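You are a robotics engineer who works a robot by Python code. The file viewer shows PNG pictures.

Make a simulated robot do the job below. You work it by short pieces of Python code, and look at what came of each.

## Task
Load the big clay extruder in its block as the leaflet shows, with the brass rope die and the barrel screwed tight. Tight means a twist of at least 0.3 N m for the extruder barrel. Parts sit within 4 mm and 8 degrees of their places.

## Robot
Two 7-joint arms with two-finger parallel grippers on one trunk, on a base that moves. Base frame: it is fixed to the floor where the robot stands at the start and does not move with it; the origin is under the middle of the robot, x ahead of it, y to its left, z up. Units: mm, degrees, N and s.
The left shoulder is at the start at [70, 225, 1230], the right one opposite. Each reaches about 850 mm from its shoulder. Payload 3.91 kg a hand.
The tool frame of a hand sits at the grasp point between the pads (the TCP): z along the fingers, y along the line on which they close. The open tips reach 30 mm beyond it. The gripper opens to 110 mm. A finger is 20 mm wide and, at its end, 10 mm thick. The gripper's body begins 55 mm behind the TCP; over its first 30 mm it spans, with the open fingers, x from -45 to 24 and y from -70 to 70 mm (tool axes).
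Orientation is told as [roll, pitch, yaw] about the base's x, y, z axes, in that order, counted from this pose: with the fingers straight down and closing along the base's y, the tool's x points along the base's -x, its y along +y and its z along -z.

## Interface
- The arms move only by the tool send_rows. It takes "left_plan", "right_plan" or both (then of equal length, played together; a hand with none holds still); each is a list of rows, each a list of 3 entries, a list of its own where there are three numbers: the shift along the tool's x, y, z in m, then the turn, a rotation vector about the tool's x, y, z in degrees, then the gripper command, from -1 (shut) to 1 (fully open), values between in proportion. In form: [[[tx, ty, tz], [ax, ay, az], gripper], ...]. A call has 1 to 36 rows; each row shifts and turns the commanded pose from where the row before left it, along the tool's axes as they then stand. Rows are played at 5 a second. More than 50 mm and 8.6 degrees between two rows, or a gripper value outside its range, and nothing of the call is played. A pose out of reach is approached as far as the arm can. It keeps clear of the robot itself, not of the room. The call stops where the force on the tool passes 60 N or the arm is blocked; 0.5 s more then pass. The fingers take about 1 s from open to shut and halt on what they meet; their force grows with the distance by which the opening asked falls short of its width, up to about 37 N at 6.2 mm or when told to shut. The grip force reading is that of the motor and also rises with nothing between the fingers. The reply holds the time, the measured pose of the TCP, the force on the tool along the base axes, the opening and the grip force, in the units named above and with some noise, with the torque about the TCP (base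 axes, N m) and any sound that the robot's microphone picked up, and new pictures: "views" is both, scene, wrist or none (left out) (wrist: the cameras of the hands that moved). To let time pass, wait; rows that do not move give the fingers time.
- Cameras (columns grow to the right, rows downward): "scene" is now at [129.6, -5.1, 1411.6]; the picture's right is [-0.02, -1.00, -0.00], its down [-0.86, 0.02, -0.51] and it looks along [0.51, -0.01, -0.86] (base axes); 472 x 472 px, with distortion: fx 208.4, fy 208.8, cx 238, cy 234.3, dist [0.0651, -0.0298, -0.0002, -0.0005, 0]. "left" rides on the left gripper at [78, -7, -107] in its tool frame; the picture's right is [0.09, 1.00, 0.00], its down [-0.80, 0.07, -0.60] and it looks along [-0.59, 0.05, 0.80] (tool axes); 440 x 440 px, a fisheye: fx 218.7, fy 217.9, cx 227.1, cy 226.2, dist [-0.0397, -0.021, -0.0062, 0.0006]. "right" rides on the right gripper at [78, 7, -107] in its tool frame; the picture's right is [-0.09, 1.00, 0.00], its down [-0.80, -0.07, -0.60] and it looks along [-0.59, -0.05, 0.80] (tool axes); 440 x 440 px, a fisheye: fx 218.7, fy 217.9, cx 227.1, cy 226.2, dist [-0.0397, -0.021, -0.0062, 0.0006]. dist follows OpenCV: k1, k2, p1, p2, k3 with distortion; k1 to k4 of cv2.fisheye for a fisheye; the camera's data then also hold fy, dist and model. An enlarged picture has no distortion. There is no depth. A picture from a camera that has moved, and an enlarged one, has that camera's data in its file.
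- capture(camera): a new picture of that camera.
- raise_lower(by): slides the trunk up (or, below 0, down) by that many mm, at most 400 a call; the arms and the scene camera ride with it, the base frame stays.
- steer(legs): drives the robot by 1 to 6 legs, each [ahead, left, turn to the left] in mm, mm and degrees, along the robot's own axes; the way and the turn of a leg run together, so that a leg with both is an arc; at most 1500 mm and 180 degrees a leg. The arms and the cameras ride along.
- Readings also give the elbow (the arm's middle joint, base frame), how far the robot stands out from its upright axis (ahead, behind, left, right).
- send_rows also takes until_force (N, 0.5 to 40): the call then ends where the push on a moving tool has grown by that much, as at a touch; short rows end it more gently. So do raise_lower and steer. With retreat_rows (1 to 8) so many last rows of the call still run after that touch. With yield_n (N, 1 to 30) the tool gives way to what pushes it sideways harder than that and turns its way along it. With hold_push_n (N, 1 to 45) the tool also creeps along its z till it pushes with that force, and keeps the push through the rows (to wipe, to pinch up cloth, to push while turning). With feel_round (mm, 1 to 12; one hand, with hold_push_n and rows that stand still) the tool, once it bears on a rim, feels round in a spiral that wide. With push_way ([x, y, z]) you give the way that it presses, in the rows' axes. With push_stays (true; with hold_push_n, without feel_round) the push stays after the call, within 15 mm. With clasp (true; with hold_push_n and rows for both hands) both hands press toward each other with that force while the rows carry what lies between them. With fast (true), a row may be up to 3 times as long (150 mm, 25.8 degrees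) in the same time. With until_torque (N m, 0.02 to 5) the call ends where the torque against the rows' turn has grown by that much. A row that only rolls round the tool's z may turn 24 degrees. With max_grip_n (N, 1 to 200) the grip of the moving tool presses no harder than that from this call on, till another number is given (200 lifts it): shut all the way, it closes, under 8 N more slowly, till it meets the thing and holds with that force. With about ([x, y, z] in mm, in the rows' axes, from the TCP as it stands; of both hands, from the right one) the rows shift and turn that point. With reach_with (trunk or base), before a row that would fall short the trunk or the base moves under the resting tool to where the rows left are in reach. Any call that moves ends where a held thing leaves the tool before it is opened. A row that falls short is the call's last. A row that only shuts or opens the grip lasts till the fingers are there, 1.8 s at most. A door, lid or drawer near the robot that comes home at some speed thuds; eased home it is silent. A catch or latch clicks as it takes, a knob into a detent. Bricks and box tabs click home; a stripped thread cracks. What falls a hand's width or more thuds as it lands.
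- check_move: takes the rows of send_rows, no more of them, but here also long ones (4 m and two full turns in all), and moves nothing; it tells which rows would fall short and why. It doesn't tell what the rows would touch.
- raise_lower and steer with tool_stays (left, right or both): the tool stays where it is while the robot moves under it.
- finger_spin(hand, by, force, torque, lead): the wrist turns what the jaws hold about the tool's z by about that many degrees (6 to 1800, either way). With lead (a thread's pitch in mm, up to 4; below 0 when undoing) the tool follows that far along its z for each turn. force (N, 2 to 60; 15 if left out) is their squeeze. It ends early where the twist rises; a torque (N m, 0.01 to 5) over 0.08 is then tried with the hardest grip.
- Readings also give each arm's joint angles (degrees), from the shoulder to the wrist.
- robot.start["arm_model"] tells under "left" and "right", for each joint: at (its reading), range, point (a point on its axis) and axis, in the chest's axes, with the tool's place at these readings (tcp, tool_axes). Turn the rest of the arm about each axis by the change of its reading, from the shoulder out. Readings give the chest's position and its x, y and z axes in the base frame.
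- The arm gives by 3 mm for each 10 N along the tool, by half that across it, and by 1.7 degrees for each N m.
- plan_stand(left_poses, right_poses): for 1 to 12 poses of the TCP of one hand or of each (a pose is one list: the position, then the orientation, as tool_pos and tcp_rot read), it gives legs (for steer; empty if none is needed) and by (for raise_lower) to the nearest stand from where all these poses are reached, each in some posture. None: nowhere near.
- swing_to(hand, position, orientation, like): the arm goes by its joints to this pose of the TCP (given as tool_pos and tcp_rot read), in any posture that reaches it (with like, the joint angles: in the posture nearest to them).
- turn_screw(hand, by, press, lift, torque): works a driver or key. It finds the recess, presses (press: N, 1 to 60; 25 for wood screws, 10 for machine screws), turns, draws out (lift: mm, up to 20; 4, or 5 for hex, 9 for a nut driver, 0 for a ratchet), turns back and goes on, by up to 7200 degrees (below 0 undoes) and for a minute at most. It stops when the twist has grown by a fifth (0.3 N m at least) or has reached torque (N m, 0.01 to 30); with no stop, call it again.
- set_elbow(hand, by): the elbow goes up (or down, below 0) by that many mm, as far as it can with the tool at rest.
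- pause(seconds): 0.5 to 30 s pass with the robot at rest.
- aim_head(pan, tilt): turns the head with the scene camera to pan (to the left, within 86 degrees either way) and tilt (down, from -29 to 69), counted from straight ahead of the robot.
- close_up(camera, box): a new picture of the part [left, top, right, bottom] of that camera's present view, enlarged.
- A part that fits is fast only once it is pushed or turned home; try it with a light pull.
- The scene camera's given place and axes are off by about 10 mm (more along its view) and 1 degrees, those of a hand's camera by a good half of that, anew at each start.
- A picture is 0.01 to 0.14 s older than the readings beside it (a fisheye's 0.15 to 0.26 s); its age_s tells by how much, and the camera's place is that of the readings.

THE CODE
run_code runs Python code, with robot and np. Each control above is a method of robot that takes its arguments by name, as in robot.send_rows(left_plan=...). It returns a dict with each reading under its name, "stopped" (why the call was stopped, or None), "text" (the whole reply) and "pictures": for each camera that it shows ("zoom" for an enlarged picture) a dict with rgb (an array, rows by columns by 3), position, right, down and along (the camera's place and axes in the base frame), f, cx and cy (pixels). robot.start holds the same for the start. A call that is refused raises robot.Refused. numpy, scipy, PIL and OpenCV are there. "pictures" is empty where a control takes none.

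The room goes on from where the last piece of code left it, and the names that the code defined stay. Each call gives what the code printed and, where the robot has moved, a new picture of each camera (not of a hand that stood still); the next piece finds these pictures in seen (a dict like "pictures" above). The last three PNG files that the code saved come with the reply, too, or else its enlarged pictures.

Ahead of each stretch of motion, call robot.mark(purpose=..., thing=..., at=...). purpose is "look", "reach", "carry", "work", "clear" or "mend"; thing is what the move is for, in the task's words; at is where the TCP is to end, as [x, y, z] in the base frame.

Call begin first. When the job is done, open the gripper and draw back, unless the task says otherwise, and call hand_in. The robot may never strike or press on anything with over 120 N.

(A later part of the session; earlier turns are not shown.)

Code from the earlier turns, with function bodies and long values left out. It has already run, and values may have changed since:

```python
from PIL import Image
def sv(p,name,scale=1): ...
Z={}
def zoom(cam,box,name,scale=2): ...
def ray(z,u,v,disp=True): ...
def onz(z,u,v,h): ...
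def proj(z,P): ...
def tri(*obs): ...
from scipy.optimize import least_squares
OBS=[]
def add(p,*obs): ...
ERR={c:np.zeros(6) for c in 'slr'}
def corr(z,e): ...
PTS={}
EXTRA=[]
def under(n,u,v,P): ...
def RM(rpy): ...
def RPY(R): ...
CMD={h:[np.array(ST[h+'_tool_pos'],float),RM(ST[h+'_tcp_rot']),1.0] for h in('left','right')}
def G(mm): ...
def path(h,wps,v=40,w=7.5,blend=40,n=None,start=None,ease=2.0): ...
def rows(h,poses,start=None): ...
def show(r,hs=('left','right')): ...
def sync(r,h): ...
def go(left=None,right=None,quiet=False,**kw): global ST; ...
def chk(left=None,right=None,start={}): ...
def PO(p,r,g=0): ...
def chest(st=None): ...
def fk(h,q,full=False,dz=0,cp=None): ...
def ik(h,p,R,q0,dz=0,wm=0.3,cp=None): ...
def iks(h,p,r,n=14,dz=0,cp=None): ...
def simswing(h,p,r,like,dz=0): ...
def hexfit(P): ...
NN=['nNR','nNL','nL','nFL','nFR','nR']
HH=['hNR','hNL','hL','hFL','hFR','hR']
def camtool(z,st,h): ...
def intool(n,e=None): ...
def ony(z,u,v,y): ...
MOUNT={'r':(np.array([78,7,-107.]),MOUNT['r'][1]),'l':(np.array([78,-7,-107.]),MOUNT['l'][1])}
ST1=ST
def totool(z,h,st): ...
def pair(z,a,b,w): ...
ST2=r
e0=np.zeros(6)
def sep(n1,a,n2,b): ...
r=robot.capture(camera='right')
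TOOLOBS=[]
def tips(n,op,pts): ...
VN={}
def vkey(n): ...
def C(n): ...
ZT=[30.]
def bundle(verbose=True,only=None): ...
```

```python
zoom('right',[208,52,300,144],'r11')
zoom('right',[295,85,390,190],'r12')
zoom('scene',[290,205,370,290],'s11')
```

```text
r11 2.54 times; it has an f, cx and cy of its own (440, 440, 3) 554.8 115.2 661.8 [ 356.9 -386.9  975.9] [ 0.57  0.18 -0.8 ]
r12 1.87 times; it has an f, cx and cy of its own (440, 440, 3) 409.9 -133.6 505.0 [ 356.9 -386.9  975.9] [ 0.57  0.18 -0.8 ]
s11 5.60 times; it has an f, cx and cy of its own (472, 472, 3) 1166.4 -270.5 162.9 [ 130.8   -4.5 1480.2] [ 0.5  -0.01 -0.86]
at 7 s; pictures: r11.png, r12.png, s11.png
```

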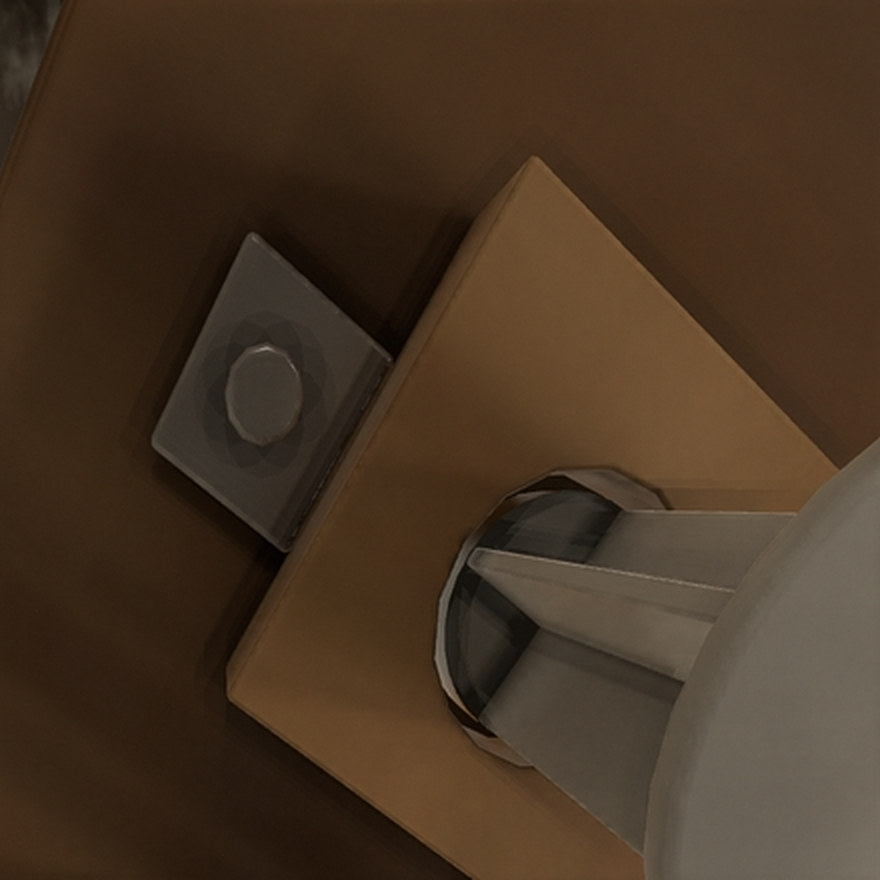

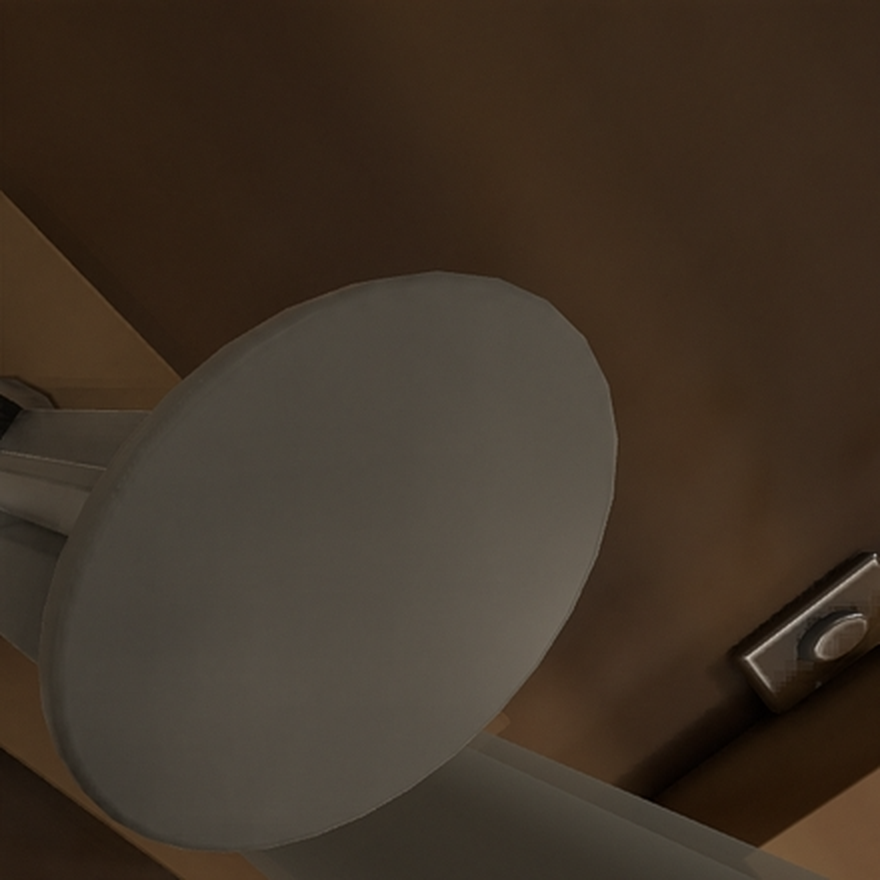

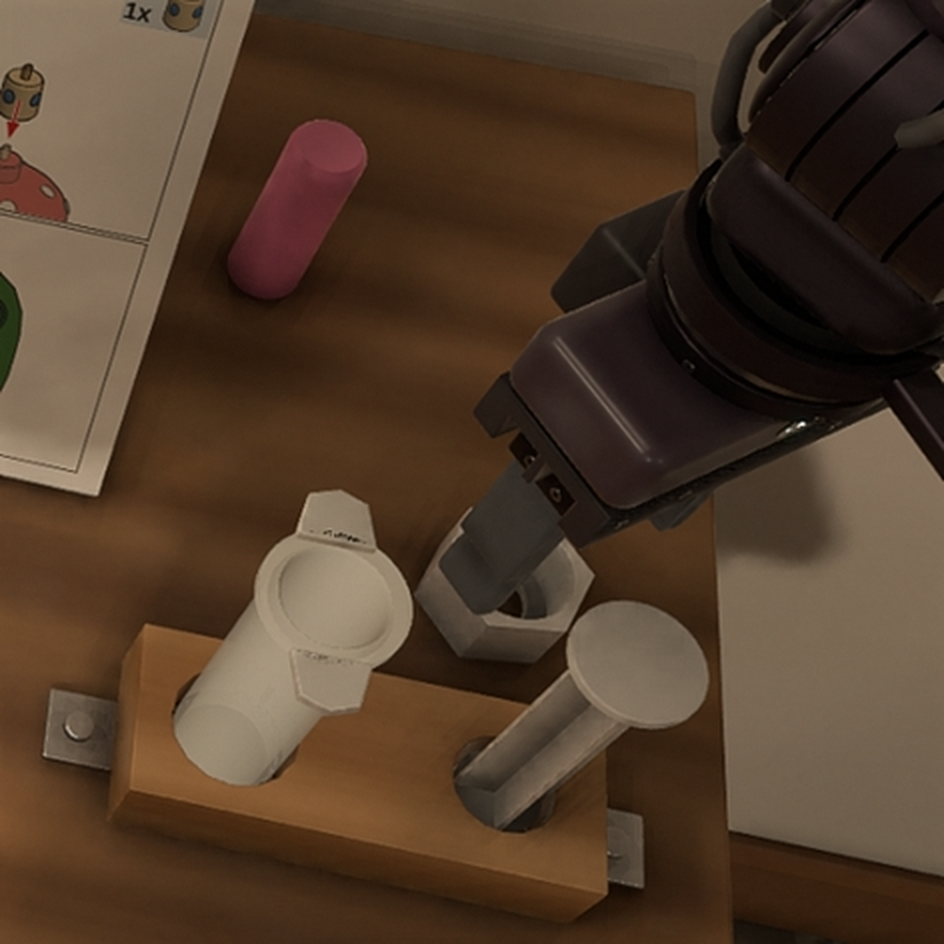

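```python
add('sNR',('r11',537,157)); add('sFR',('r11',230,698))
add('stabN',('r11',251,234),('r5',70,360),('r3',37,308),('s11',645,886),('s2',750,762))
add('stabF',('r11',152,442),('r5',31,435),('r3',11,385),('s11',643,815),('s2',747,674))
add('clay',('s11',329,146))
def tri(*obs):
    A=np.zeros((3,3));b=np.zeros(3);R=[]
    for n,u,v in obs:
        o,d=ray(C(n),u,v); M=np.eye(3)-np.outer(d,d); A+=M;b+=M@o;R.append((o,M))
    p=np.linalg.solve(A,b)
    return np.round(p,1),[round(float(np.linalg.norm(M@(p-o))),1) for o,M in R]
import inspect,time
_ls=least_squares
def least_squares(f,x0,**kw):
    if kw.get('loss')=='soft_l1':
        x=np.array(x0,float)
        for it in range(6):
            r0=f(x); J=np.empty((len(r0),len(x)))
            for i in range(len(x)):
                xx=x.copy(); xx[i]+=1e-4; J[:,i]=(f(xx)-r0)/1e-4
            dx=np.zeros(len(x))
            for k in range(8):
                w=(1+((r0+J@dx)/2)**2)**-0.25 if (it or k) else np.ones(len(r0))
                dx=np.linalg.lstsq(J*w[:,None],-r0*w,rcond=None)[0]
            x+=dx
            if np.abs(dx).max()<0.05: break
        class S: pass
        s=S(); s.x=x; s.cost=float(0.5*(f(x)**2).sum()); return s
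    return _ls(f,x0,**kw)
t=time.time()
bundle(only=['barrel','rod','clay','die','diehole','pist','stud','leaf2R','tabNR','sNR']); print(time.time()-t)
print(hexfit([PTS[n] for n in NN]),hexfit([PTS[n] for n in HH]))
print(hexfit([onz(C('r10'),o[2],o[3],PTS['nL'][2]) for o in OBS if o[1]=='r10']))
print(np.linalg.norm(PTS['bFL']-PTS['bFR']),np.linalg.norm(PTS['bFL']-PTS['bNL']),np.linalg.norm(PTS['sFL']-PTS['sFR']))
print('nut bottom',under('r10',371,146,PTS['nNR']))
```

```text
cost 119.48692396434417 {'s': array([ 8.81,  3.39, -3.61,  1.06,  0.53,  0.12]), 'l': array([-1.37, -0.42, 10.98, -0.17,  0.41,  0.2 ]), 'r': array([ 1.31,  2.44, 14.76,  0.12,  0.27,  0.11])} zt [np.float64(29.43254798460606)]
('l', np.float64(426.4), np.float64(-33.9), np.float64(1208.2)) [ 0.44 -0.2  -0.45  0.02  0.05  0.04]
('r', np.float64(273.4), np.float64(-495.9), np.float64(1139.8)) [ 0.    0.48  0.45 -0.1  -0.    0.16]
('r', np.float64(355.4), np.float64(-390.4), np.float64(1093.2)) [-0.64 -0.32  0.83  0.09 -0.06 -0.04]
('r', np.float64(356.9), np.float64(-386.9), np.float64(975.9)) [ 0.4   0.06 -0.84  0.01  0.04  0.01]
('s', np.float64(129.6), np.float64(-5.1), np.float64(1411.6)) [ 0.14 -0.09  0.19  0.01  0.   -0.02]
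('s', np.float64(130.6), np.float64(-4.7), np.float64(1481.0)) [-0.05  0.08 -0.21  0.01  0.01  0.01]
('s', np.float64(130.8), np.float64(-4.5), np.float64(1480.2)) [-0.02  0.04  0.01 -0.01 -0.01  0.01]
[('nNL', 'l2', array([-7.3,  3.4])), ('nNR', 'r3', array([11. , -1.4])), ('nR', 'r4', array([-0.8, -6.3])), ('tip', 'r8', array([2.9, 5.8])), ('tip', 'r9', array([-0.4,  7.1])), ('tip', 'r10', array([ 0.2, -7.3])), ('tip', 'l4', array([2.8, 7.3]))]
barrel [ 385.2 -261.8  903.4]
rod [ 364.3 -339.   903.5]
clay [ 567.9 -315.9  857.8]
die [550.7 216.2 790.6]
diehole [552.  216.6 781.9]
pist [555.6 437.7 799.7]
stud [556.5 438.3 809. ]
leaf2R [ 478.1 -241.1  786.7]
tabNR [ 319.5 -157.5  782.7]
sNR [ 330.8 -360.8  810.1]
1.2206146717071533
(array([ 438.2, -364.4,  805.7]), 'AF', np.float64(42.0), 'corner ang', np.float64(23.0)) (array([347.7, -96.1, 805.8]), 'AF', np.float64(43.6), 'corner ang', np.float64(14.8))
(array([ 438.2, -364.4,  805.7]), 'AF', np.float64(42.1), 'corner ang', np.float64(23.1))
89.73552437234302 79.63667644054719 139.86082990774798
nut bottom [ 416.1  -373.95  781.03]
at 7 s; pictures: none, as the robot has not moved
```

```python
zt=totool(C('s9'),'right',ST1)
for nm,u,v,y in [('tip a',93,605,61),('tip b',135,650,61),('mount a',168,480,70),('mount b',227,545,70),('rail a',208,412,60),('rail b',318,533,60)]:
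    print(nm,ony(zt,u,v,y).round(1))
zt=totool(C('s11'),'right',ST2)
for nm,u,v,y in [('tip a',439,570,35),('tip b',480,614,35)]: print(nm,ony(zt,u,v,y).round(1))
zt=totool(C('s8'),'left',ST1)
print(pair(zt,(180,801),(738,790),112)); print(proj(zt,[[10,56,30],[10,-56,30],[24,60,-55],[24,-60,-55]]))
```

```text
tip a [-10.6  61.   34.9]
tip b [ 9.1 61.  32.4]
mount a [-13.1  70.  -41.6]
mount b [ 11.9  70.  -42.8]
rail a [-20.4  60.  -60.5]
rail b [ 24.5  60.  -61.3]
tip a [-9.9 35.  37.5]
tip b [ 8.1 35.  33.8]
(array([ 8.8, 57.5, 31.6]), array([  8.4, -54.5,  31.6]))
[[186.39 799.22]
 [746.76 789.48]
 [112.76 469.54]
 [832.08 458.97]]
at 7 s; pictures: none, as the robot has not moved
```

```python
CMD['right'][0]=np.array([431.0,-362.9,869.4]); CMD['right'][1]=RM([0.05,-0.05,22.8])
robot.mark(purpose="reach",thing="hex nut (die cap)",at=[438,-364,826])
p=path('right',[([438.2,-364.4,850],[0,0,23],None),([438.2,-364.4,826],None,None)],v=18,blend=10)
p+=[(p[-1][0],p[-1][1],p[-1][2]),(p[-1][0],p[-1][1],-1.0)]
r=go(right=p); ST3=r
zoom('right',[165,160,290,285],'r13')
```

```text
t 9.9 stopped None
right pos [438.7, -363.7, 826.9] rot [0.3, 0.2, 23.1] F [-0.3, -0.4, 0.7] T [0.0, -0.01, 0.01] open 0.0 gf 28.9 q [84.0, 58.6, -122.7, 89.6, -52.1, -2.8, 97.8] | cmd [ 438.2 -364.4  826. ] [ 0.  0. 23.]
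right joints allow a turn about the tool's z of: [80.0, -280.0]
r13 3.28 times; it has an f, cx and cy of its own (440, 440, 3) 718.2 218.4 233.7 [ 363.3 -388.9  933.6] [ 0.56  0.19 -0.81]
at 10 s; pictures: scene, right, r13.png
```

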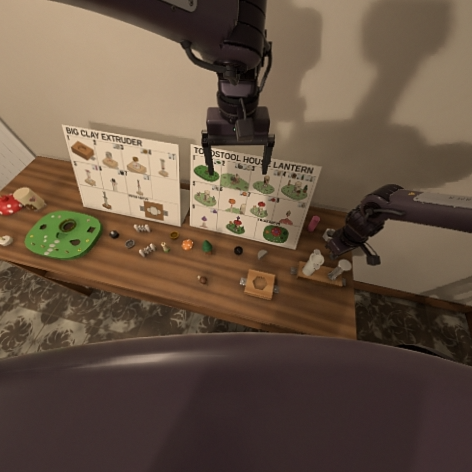

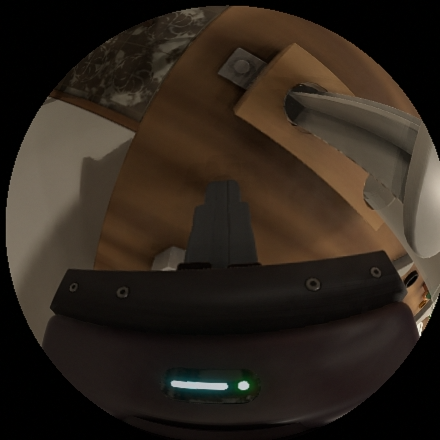

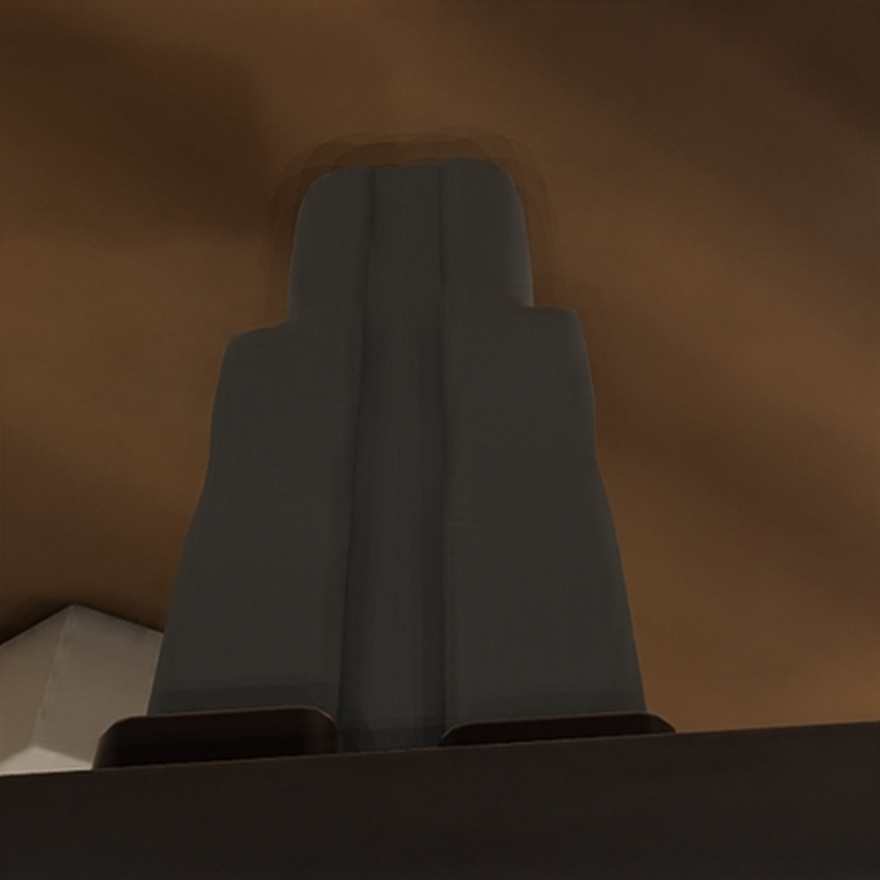

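```python
print(ST3['text'])
zoom('right',[140,230,200,290],'r14')
zoom('left',[68,85,108,125],'l6')
zoom('scene',[295,200,375,285],'s12')
```

```text
time: 9.9
left_tool_pos: [503.1, -27.3, 1171.9]
left_tcp_rot: [0.0, 0.1, 0.0]
left_force: [-0.7, 0.7, -0.4]
left_mean force: [0.19, -0.11, -0.01]
left_torque: [-0.02, 0.01, 0.03]
left_opening: 110.0
left_grip_force: 0.0
left_joint angles: [142.2, -6.7, -137.7, 86.6, -36.3, 54.4, -172.4]
left_elbow: [261.5, 178.6, 1523.9]
right_tool_pos: [438.7, -363.7, 826.9]
right_tcp_rot: [0.3, 0.2, 23.1]
right_force: [-0.3, -0.4, 0.7]
right_mean force: [-0.19, -0.1, -0.04]
right_torque: [0.0, -0.01, 0.01]
right_opening: 0.0
right_grip_force: 28.9
right_joint angles: [84.0, 58.6, -122.7, 89.6, -52.1, -2.8, 97.8]
right_elbow: [237.8, -472.3, 1270.8]
right joints allow a turn about the tool's z of: [80.0, -280.0]
trunk travel left (down, up): [-795.0, 145.0]
robot x, y, heading: [-1.9, -0.3, -0.3]
stands out: [549.0, 265.0, 284.0, 549.0]
chest position: [5.7, -2.6, 1298.6]
chest axes: [[1.0, 0.0, -0.0041], [0.0, 1.0, 0.002], [0.0041, -0.002, 1.0]]
head pan, tilt: [-1.3, 59.4]
r14 6.38 times; it has an f, cx and cy of its own (440, 440, 3) 1396.2 614.2 -18.4 [ 363.3 -388.9  933.6] [ 0.56  0.19 -0.81]
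l6 3.18 times; it has an f, cx and cy of its own (440, 440, 3) 696.0 920.3 834.6 [ 425.1  -34.2 1277.1] [ 0.59  0.05 -0.8 ]
s12 5.60 times; it has an f, cx and cy of its own (472, 472, 3) 1167.6 -298.4 190.4 [ 131.    -4.6 1480.2] [ 0.5  -0.01 -0.86]
at 10 s; pictures: r14.png, l6.png, s12.png
```

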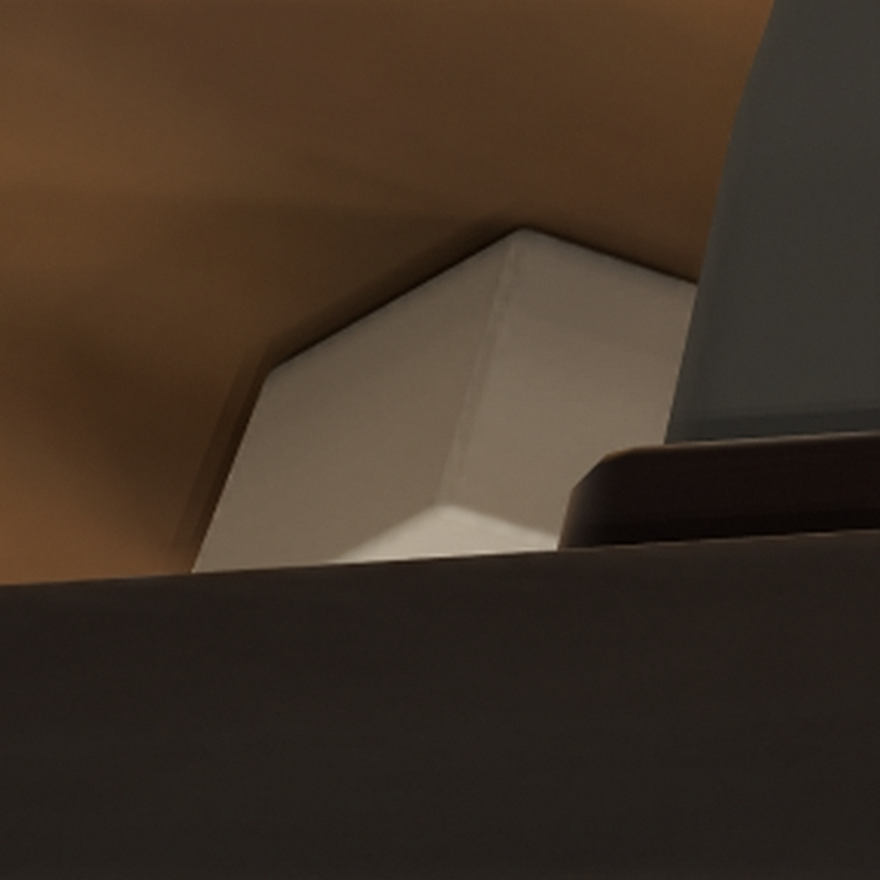

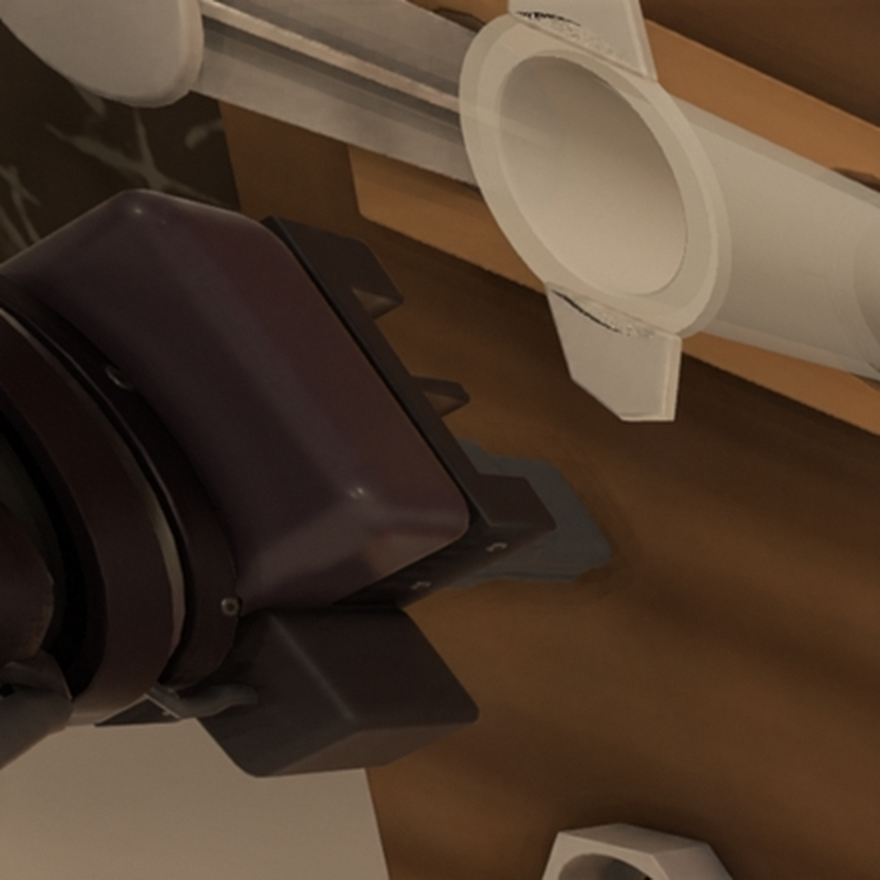

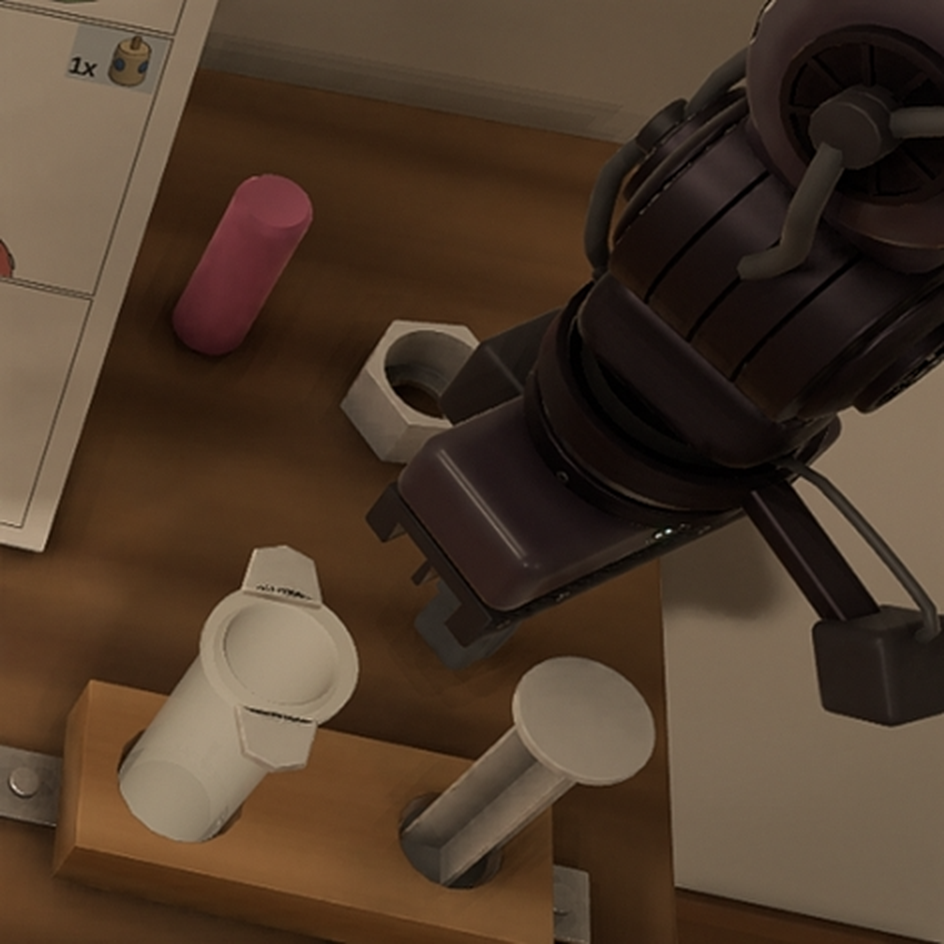

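```python
from PIL import ImageDraw
def overlay(n,polys,out=None,up=1):
    z=C(n); im=Image.fromarray(z['rgb'].astype('uint8')); s=z['scale']; im=im.resize((im.width*s,im.height*s),Image.LANCZOS)
    if up!=1: im=Image.fromarray(np.clip(np.array(im)*up,0,255).astype('uint8'))
    d=ImageDraw.Draw(im)
    for P,col in polys:
        uv=proj(z,P); d.line([tuple(x) for x in uv]+[tuple(uv[0])],fill=col,width=1)
    im.save((out or n+'o')+'.png')
def hexp(c,af,ang): return np.array([np.array(c)+af/np.sqrt(3)*np.array([np.cos(a),np.sin(a),0]) for a in np.radians(ang+60*np.arange(6))])
def circ(c,d,n=48): return np.array([np.array(c)+d/2*np.array([np.cos(a),np.sin(a),0]) for a in np.linspace(0,2*np.pi,n,endpoint=False)])
R=RM(ST3['right_tcp_rot']);p=np.array(ST3['right_tool_pos'])
tipq=np.array([p+R@[x,y,30] for x,y in[(10,10),(10,-10),(-10,-10),(-10,10)]])
pol=[(hexp([438.2,-364.4,805.7],42,23),'cyan'),(hexp([438.2,-364.4,781.7],42,23),'blue'),(tipq,'yellow'),(np.array([PTS[k] for k in('sNR','sNL','sFL','sFR')]),'lime')]
overlay('s12',pol,up=1.5); overlay('l6',pol,up=1.5); overlay('r13',pol,up=1.5)
print(onz(C('r14'),443,502,805.7),onz(C('r14'),522,228,781.7),onz(C('r14'),268,372,781.7))
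print([onz(C('s12'),u,v,805.7) for u,v in[(392,321),(463,323),(364,370),(408,426)]])
print([onz(C('l6'),u,v,805.7) for u,v in[(559,831),(620,824)]])
```

```text
[ 507.21 -389.1   805.7 ] [ 506.44 -389.14  781.7 ] [ 525.19 -403.74  781.7 ]
[array([ 553.46, -370.74,  805.7 ]), array([ 552. , -395.1,  805.7]), array([ 533.96, -356.2 ,  805.7 ]), array([ 511.6 , -365.61,  805.7 ])]
[array([ 508.41, -388.54,  805.7 ]), array([ 505.11, -370.7 ,  805.7 ])]
at 10 s; pictures: s12o.png, l6o.png, r13o.png
```

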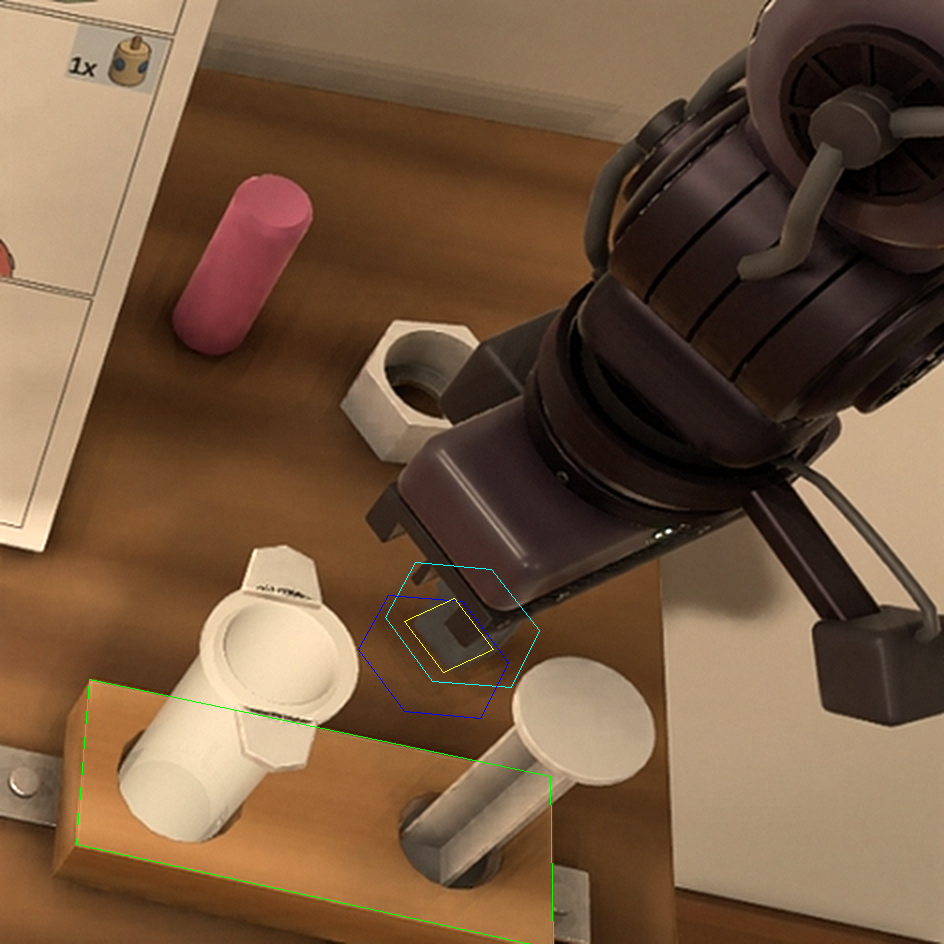

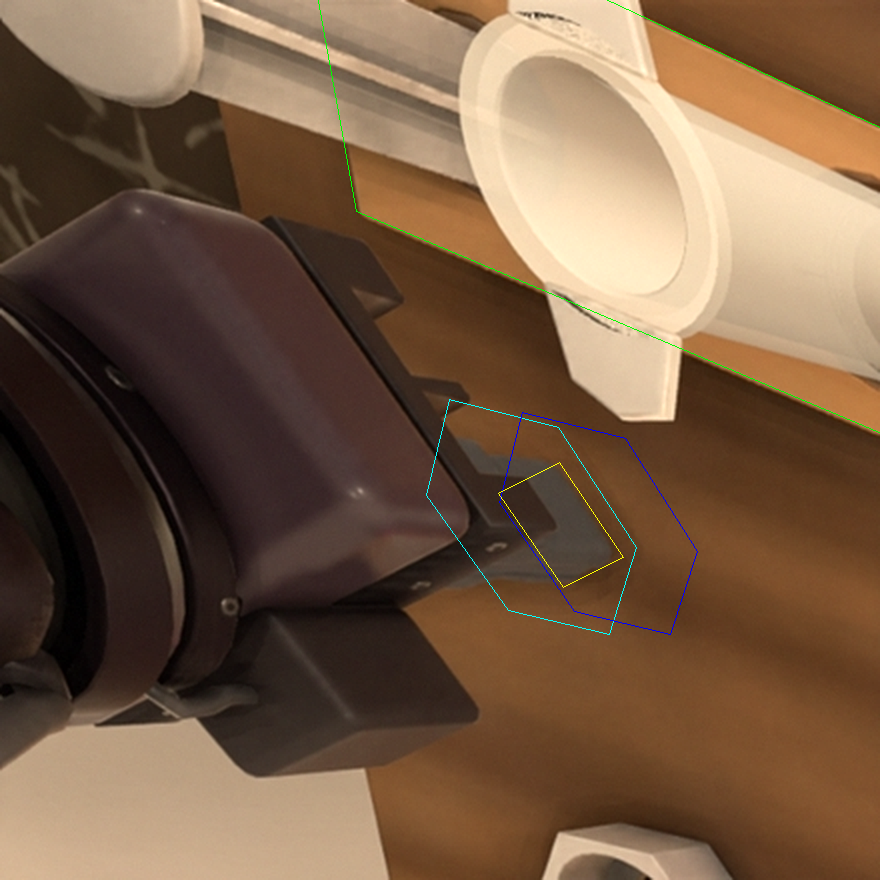

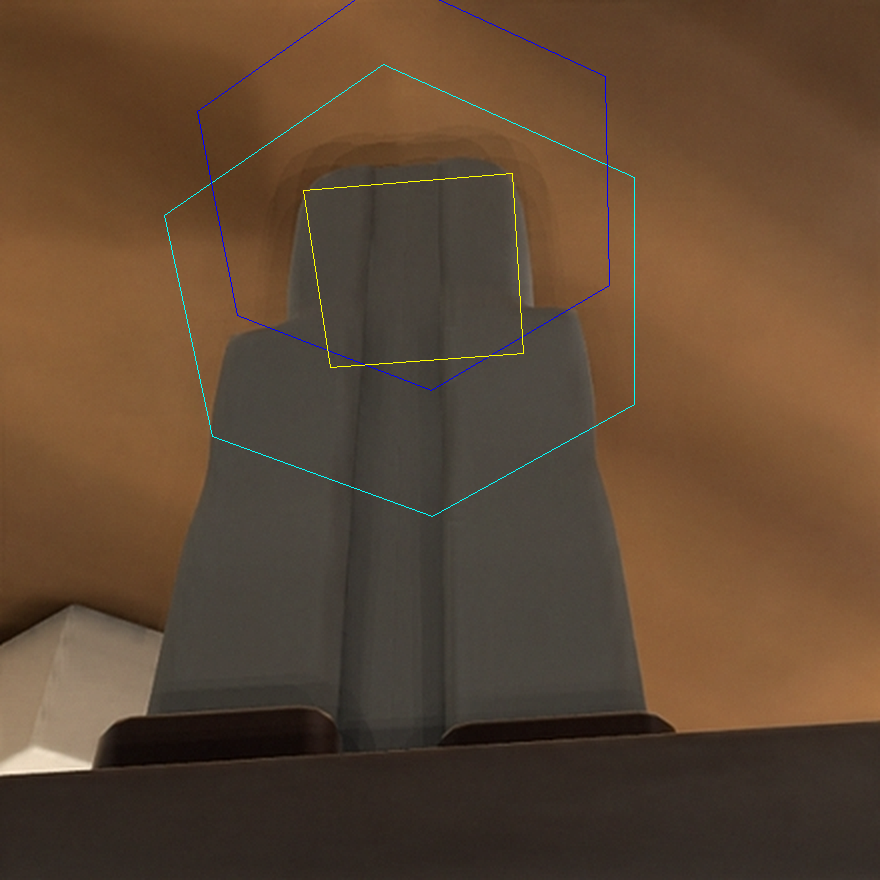

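```python
robot.mark(purpose="mend",thing="hex nut (die cap)",at=[438,-364,811])
p0=CMD['right'][0].copy()
p=[(p0+[0,0,-d],CMD['right'][1],-1.0) for d in (4,8,10,12,13.5,15,16.5,18,19.5,21,22.5,24,25.5,27)]
r=go(right=p,until_force=3); ST4=r; print(r['right_force'])
z=zoom('right',[165,160,290,285],'r15')
```

```text
t 12.6 stopped stopped in row 11 (right hand): the force on the tool changed by as much as was asked; the commanded pose now lies on the row's line, as far along as the tool got
right pos [437.7, -364.5, 811.1] rot [0.3, 0.2, 23.1] F [0.2, -0.2, 0.7] T [0.03, 0.03, 0.02] open 0.0 gf 28.8 q [81.4, 57.2, -122.6, 87.3, -50.0, -2.8, 97.2] | cmd [ 437.7 -364.5  811.1] [ 0.3  0.2 23.1]
right joints allow a turn about the tool's z of: [80.0, -280.0]
stopped in row 11 (right hand): the force on the tool changed by as much as was asked; the commanded pose now lies on the row's line, as far along as the tool got
[0.2, -0.2, 0.7]
r15 3.28 times; it has an f, cx and cy of its own (440, 440, 3) 718.2 218.4 233.7 [ 364.6 -389.3  917.7] [ 0.56  0.19 -0.81]
at 13 s; pictures: scene, right, r15.png
```

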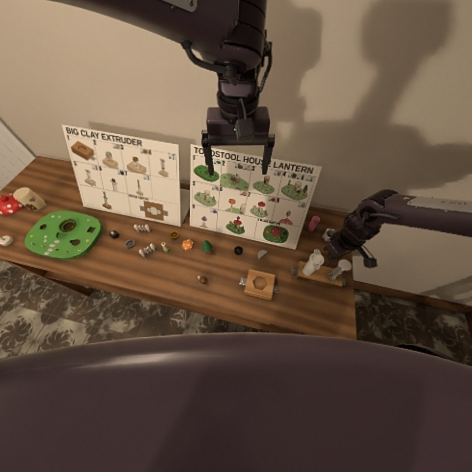

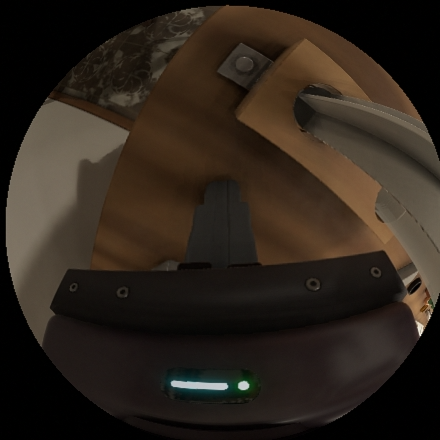

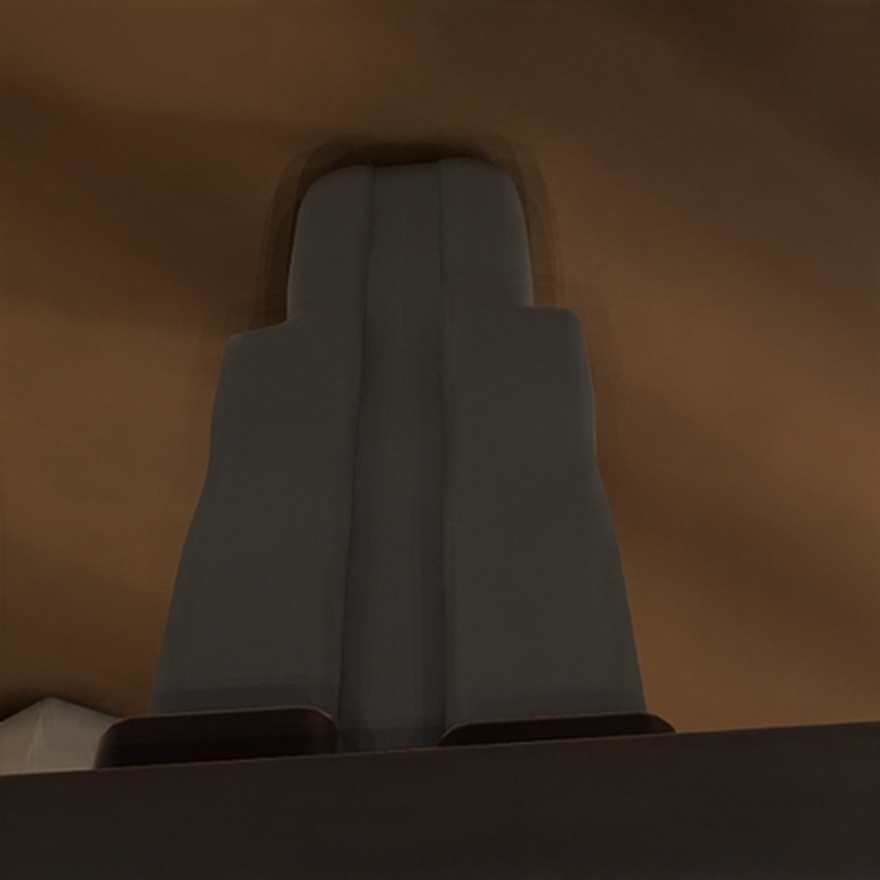

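```python
robot.mark(purpose="mend",thing="hex nut (die cap)",at=[530,-380,822])
CMD['right'][0]=np.array([438.5,-364.5,811.0]); CMD['right'][1]=RM([0.1,0.0,23.0])
r=go(right=path('right',[([445,-366,862],[0,0,22],G(30)),([530,-380,864],[0,0,21],G(56))],v=30,blend=30)); ST5=r
zoom('right',[165,130,290,255],'r16')
zoom('right',[200,30,390,150],'r17')
```

```text
t 14.9 stopped None
right pos [527.7, -380.0, 861.6] rot [0.2, 0.0, 21.3] F [0.7, -0.5, -0.9] T [0.0, -0.02, 0.02] open 58.8 gf 0.0 q [86.5, 48.1, -119.9, 70.7, -58.2, 7.9, 94.3] | cmd [ 530. -380.  864.] [ 0.  0. 21.]
right joints allow a turn about the tool's z of: [90.0, -280.0]
r16 3.14 times; it has an f, cx and cy of its own (440, 440, 3) 686.7 218.5 342.6 [ 453.4 -400.9  969.8] [ 0.57  0.17 -0.8 ]
r17 0.86 times; it has an f, cx and cy of its own (440, 440, 3) 187.9 36.9 402.7 [ 453.4 -400.9  969.8] [ 0.57  0.17 -0.8 ]
at 15 s; pictures: scene, right, r16.png, r17.png
```

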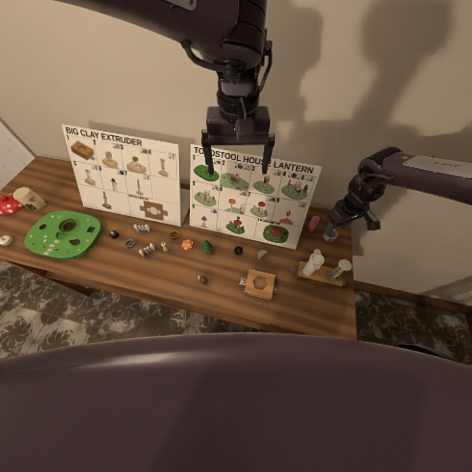

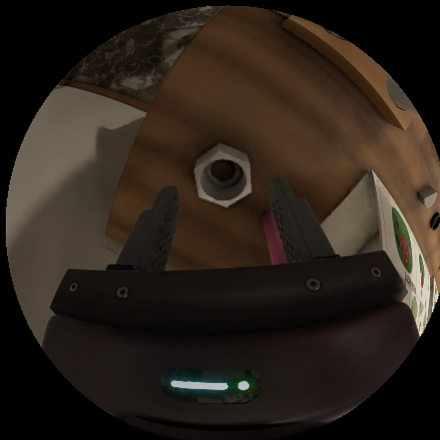

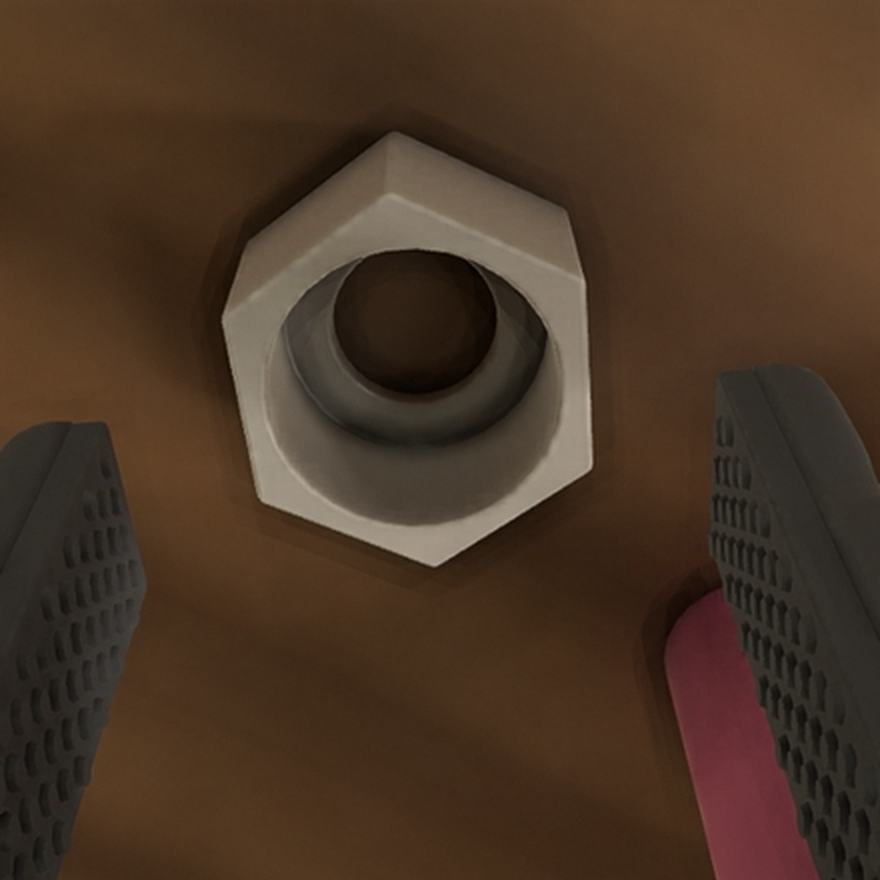

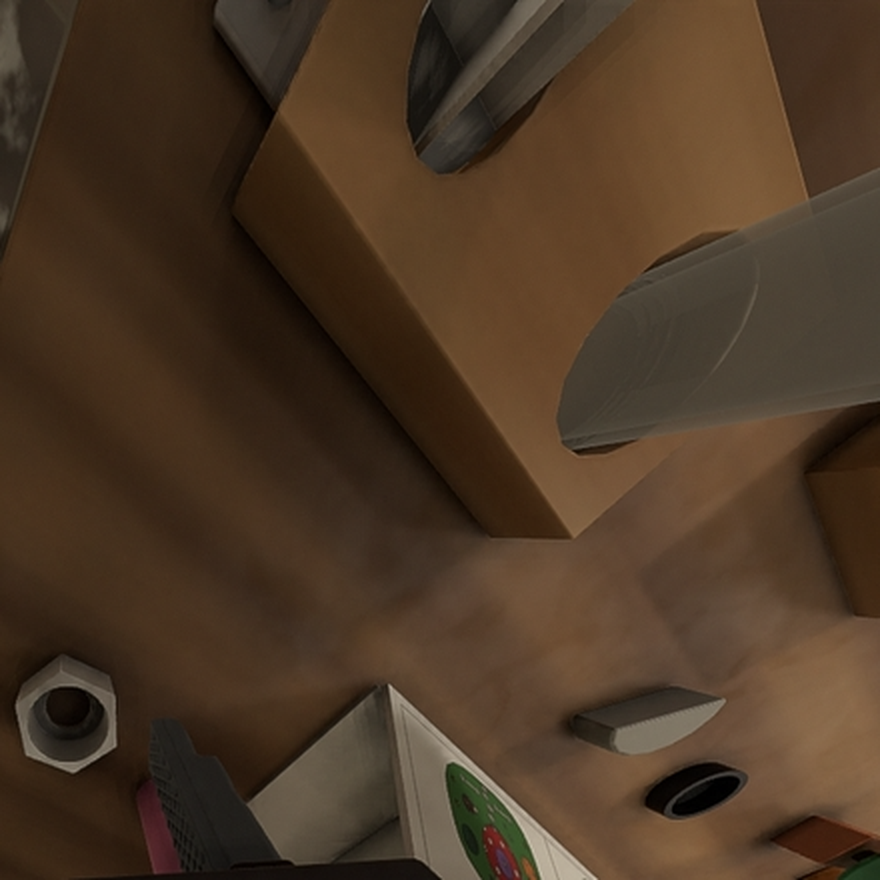

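```python
def est(h,st,zn):
    z=Z[zn]; B=np.stack([z['right'],z['down'],z['along']],1); mp,mB=MOUNT[h[0]]
    Rr=RM(st[h+'_tcp_rot']); Rc=B@mB.T; U,_,Vt=np.linalg.svd(Rc); Rc=U@Vt
    pc=z['position']-Rc@mp; pr=np.array(st[h+'_tool_pos'])
    return pc,pr,RPY(Rc),RPY(Rr)
for st,zn in[(robot.start,'r2'),(ST1,'r4'),(ST2,'r10'),(ST3,'r13'),(ST4,'r15'),(ST5,'r16')]: print(est('right',st,zn))
pts=[(390,192),(585,279),(593,468),(437,568),(259,502),(222,317)]
for zz in(804,805.7,807): print(hexfit([onz(C('r16'),u,v,zz) for u,v in pts]))
print(onz(C('r17'),573,538,810.1),PTS['sFL'],onz(C('r17'),277,112,810.1),PTS['sFR'])
```

```text
(array([ 351.21, -502.71, 1032.65]), array([ 353. , -502.6, 1033.1]), array([ 0.1,  0.1, -0. ]), array([ 0.1,  0.1, -0. ]))
(array([ 429.75, -366.57,  986.03]), array([ 429.1, -367.2,  984.8]), array([ 0.09,  0.12, 22.8 ]), array([ 0.2,  0.1, 22.7]))
(array([ 431.72, -362.99,  869.08]), array([ 430.5, -362.6,  869.3]), array([ 0.09, -0.14, 22.71]), array([ 0.1,  0. , 22.7]))
(array([ 437.15, -364.32,  826.25]), array([ 438.7, -363.7,  826.9]), array([ 0.32,  0.23, 23.13]), array([ 0.3,  0.2, 23.1]))
(array([ 438.46, -364.79,  810.34]), array([ 437.7, -364.5,  811.1]), array([ 0.32,  0.24, 23.08]), array([ 0.3,  0.2, 23.1]))
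(array([ 528.31, -378.95,  862.61]), array([ 527.7, -380. ,  861.6]), array([ 0.19,  0.12, 21.22]), array([ 0.2,  0. , 21.3]))
(array([ 531.4, -378.5,  804. ]), 'AF', np.float64(42.5), 'corner ang', np.float64(22.3))
(array([ 530.7, -378.7,  805.7]), 'AF', np.float64(42.0), 'corner ang', np.float64(22.3))
(array([ 530.1, -378.9,  807. ]), 'AF', np.float64(41.7), 'corner ang', np.float64(22.3))
[ 419.57 -238.94  810.1 ] [ 420.48 -240.23  809.98] [ 383.42 -374.6   810.1 ] [ 384.39 -375.36  810.3 ]
at 15 s; pictures: none, as the robot has not moved
```

```python
CMD['right'][0]=np.array([528.2,-379.3,862.2]); CMD['right'][1]=RM([0.2,0.1,21.25])
p=path('right',[([530.7,-378.7,845],[0,0,22.3],G(52)),([530.7,-378.7,821],None,G(50))],v=18,blend=10)
p+=[(p[-1][0],p[-1][1],p[-1][2]),(p[-1][0],p[-1][1],-1.0)]
r=go(right=p,max_grip_n=7); ST6=r
z=zoom('right',[165,140,290,265],'r18')
```

```text
t 17.1 stopped None
right pos [532.3, -379.0, 822.3] rot [-0.1, 0.1, 22.1] F [0.2, -0.3, 1.8] T [-0.05, -0.02, 0.01] open 41.5 gf 6.5 q [80.8, 44.0, -119.8, 63.8, -54.1, 8.7, 92.4] | cmd [ 530.7 -378.7  821. ] [ 0.   0.  22.3]
right joints allow a turn about the tool's z of: [90.0, -280.0]
r18 3.20 times; it has an f, cx and cy of its own (440, 440, 3) 698.8 218.2 307.1 [ 456.7 -402.3  929.5] [ 0.57  0.17 -0.81]
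at 17 s; pictures: scene, right, r18.png
```

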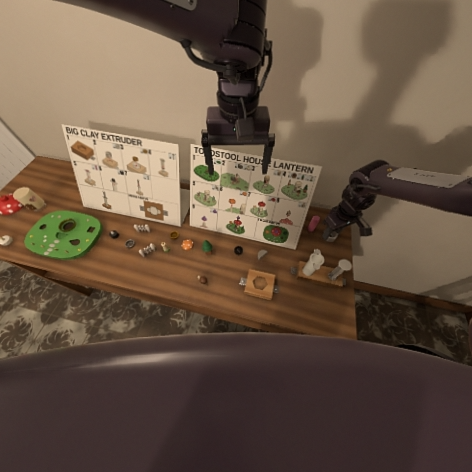

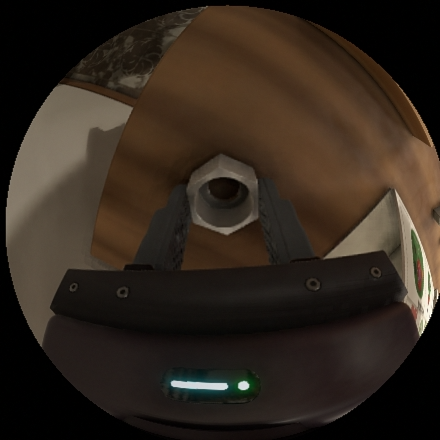

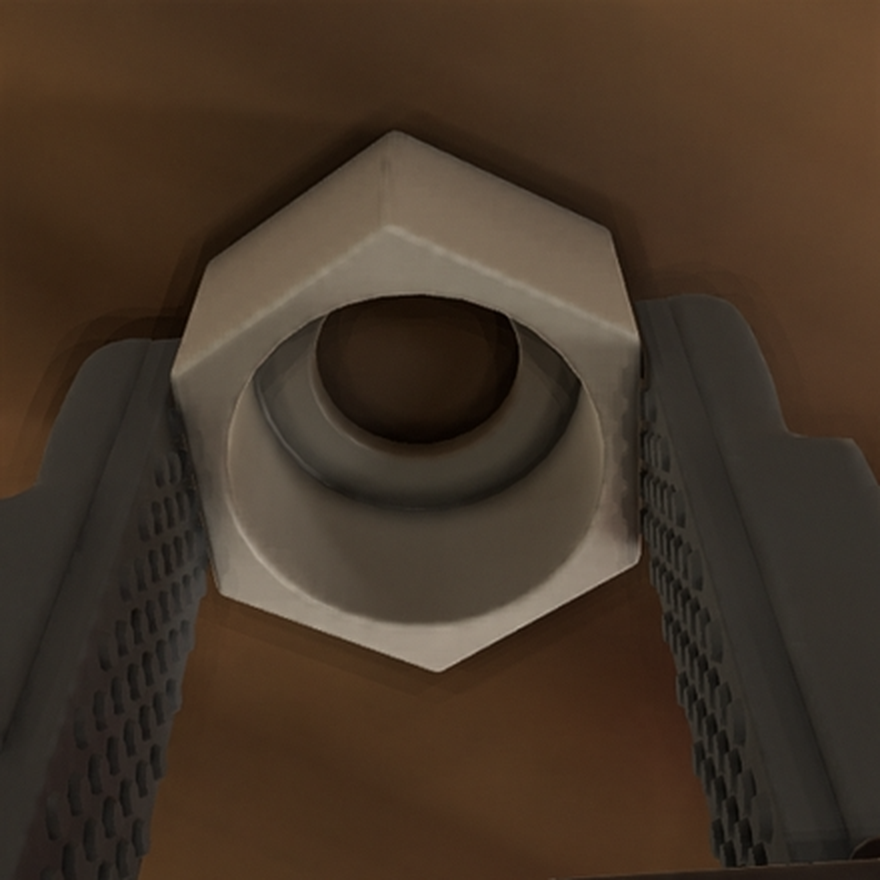

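```python
pts=[(388,226),(641,342),(640,560),(439,673),(219,595),(171,376)]
def onzt(n,u,v,zz):
    o,d=ray(intool(n),u,v); return o+d*(zz-o[2])/d[2]
for zz in(15,16.5,18): print(hexfit([onzt('r18',u,v,zz) for u,v in pts]))
print(est('right',ST6,'r18'))
CMD['right'][0]=np.array([531.7,-379.0,822.3]); CMD['right'][1]=RM([-0.05,0.1,22.15])
p=path('right',[([530,-380,885],None,None),([470,-310,970],[0,0,20],None),([372,-135,965],[0,0,16],None),([347.7,-96.1,915],[0,0,14.8],None),([347.7,-96.1,862],None,None)],v=40,blend=40,ease=3)
print(len(p)); chk(right=p)
```

```text
(array([ 1.3,  0.2, 15. ]), 'AF', np.float64(41.1), 'corner ang', np.float64(-0.1))
(array([ 0.4,  0.1, 16.5]), 'AF', np.float64(41.6), 'corner ang', np.float64(-0.1))
(array([-0.5,  0. , 18. ]), 'AF', np.float64(42.2), 'corner ang', np.float64(-0.1))
(array([ 531.36, -379.85,  822.24]), array([ 532.3, -379. ,  822.3]), array([-0.07,  0.2 , 21.98]), array([-0.1,  0.1, 22.1]))
16
every row is in reach
at 17 s; pictures: scene
```

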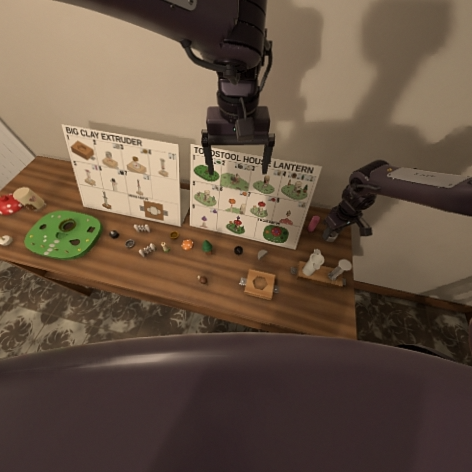

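```python
robot.mark(purpose="carry",thing="hex nut (die cap)",at=[348,-96,836])
r=go(right=p); ST7=r
zoom('right',[150,90,295,245],'r19')
zoom('scene',[232,256,288,312],'s13')
print(est('right',ST7,'r19'))
```

```text
t 20.6 stopped None
right pos [346.3, -95.8, 858.7] rot [-0.5, -0.1, 14.8] F [0.0, -0.1, -0.5] T [0.01, -0.01, -0.01] open 41.2 gf 6.7 q [80.7, 29.1, -115.1, 111.0, -65.1, -18.4, 155.0] | cmd [347.7 -96.1 862. ] [ 0.   0.  14.8]
right joints allow a turn about the tool's z of: [20.0, -340.0]
r19 2.27 times; it has an f, cx and cy of its own (440, 440, 3) 497.4 234.7 394.6 [ 270.  -109.8  966.8] [ 0.59  0.1  -0.8 ]
s13 8.45 times; it has an f, cx and cy of its own (472, 472, 3) 1760.4 50.8 -180.1 [ 131.2   -3.  1478.6] [ 0.5  -0.01 -0.86]
(array([347.47, -97.21, 859.93]), array([346.3, -95.8, 858.7]), array([-0.34, -0.06, 14.81]), array([-0.5, -0.1, 14.8]))
at 21 s; pictures: scene, right, r19.png, s13.png
```

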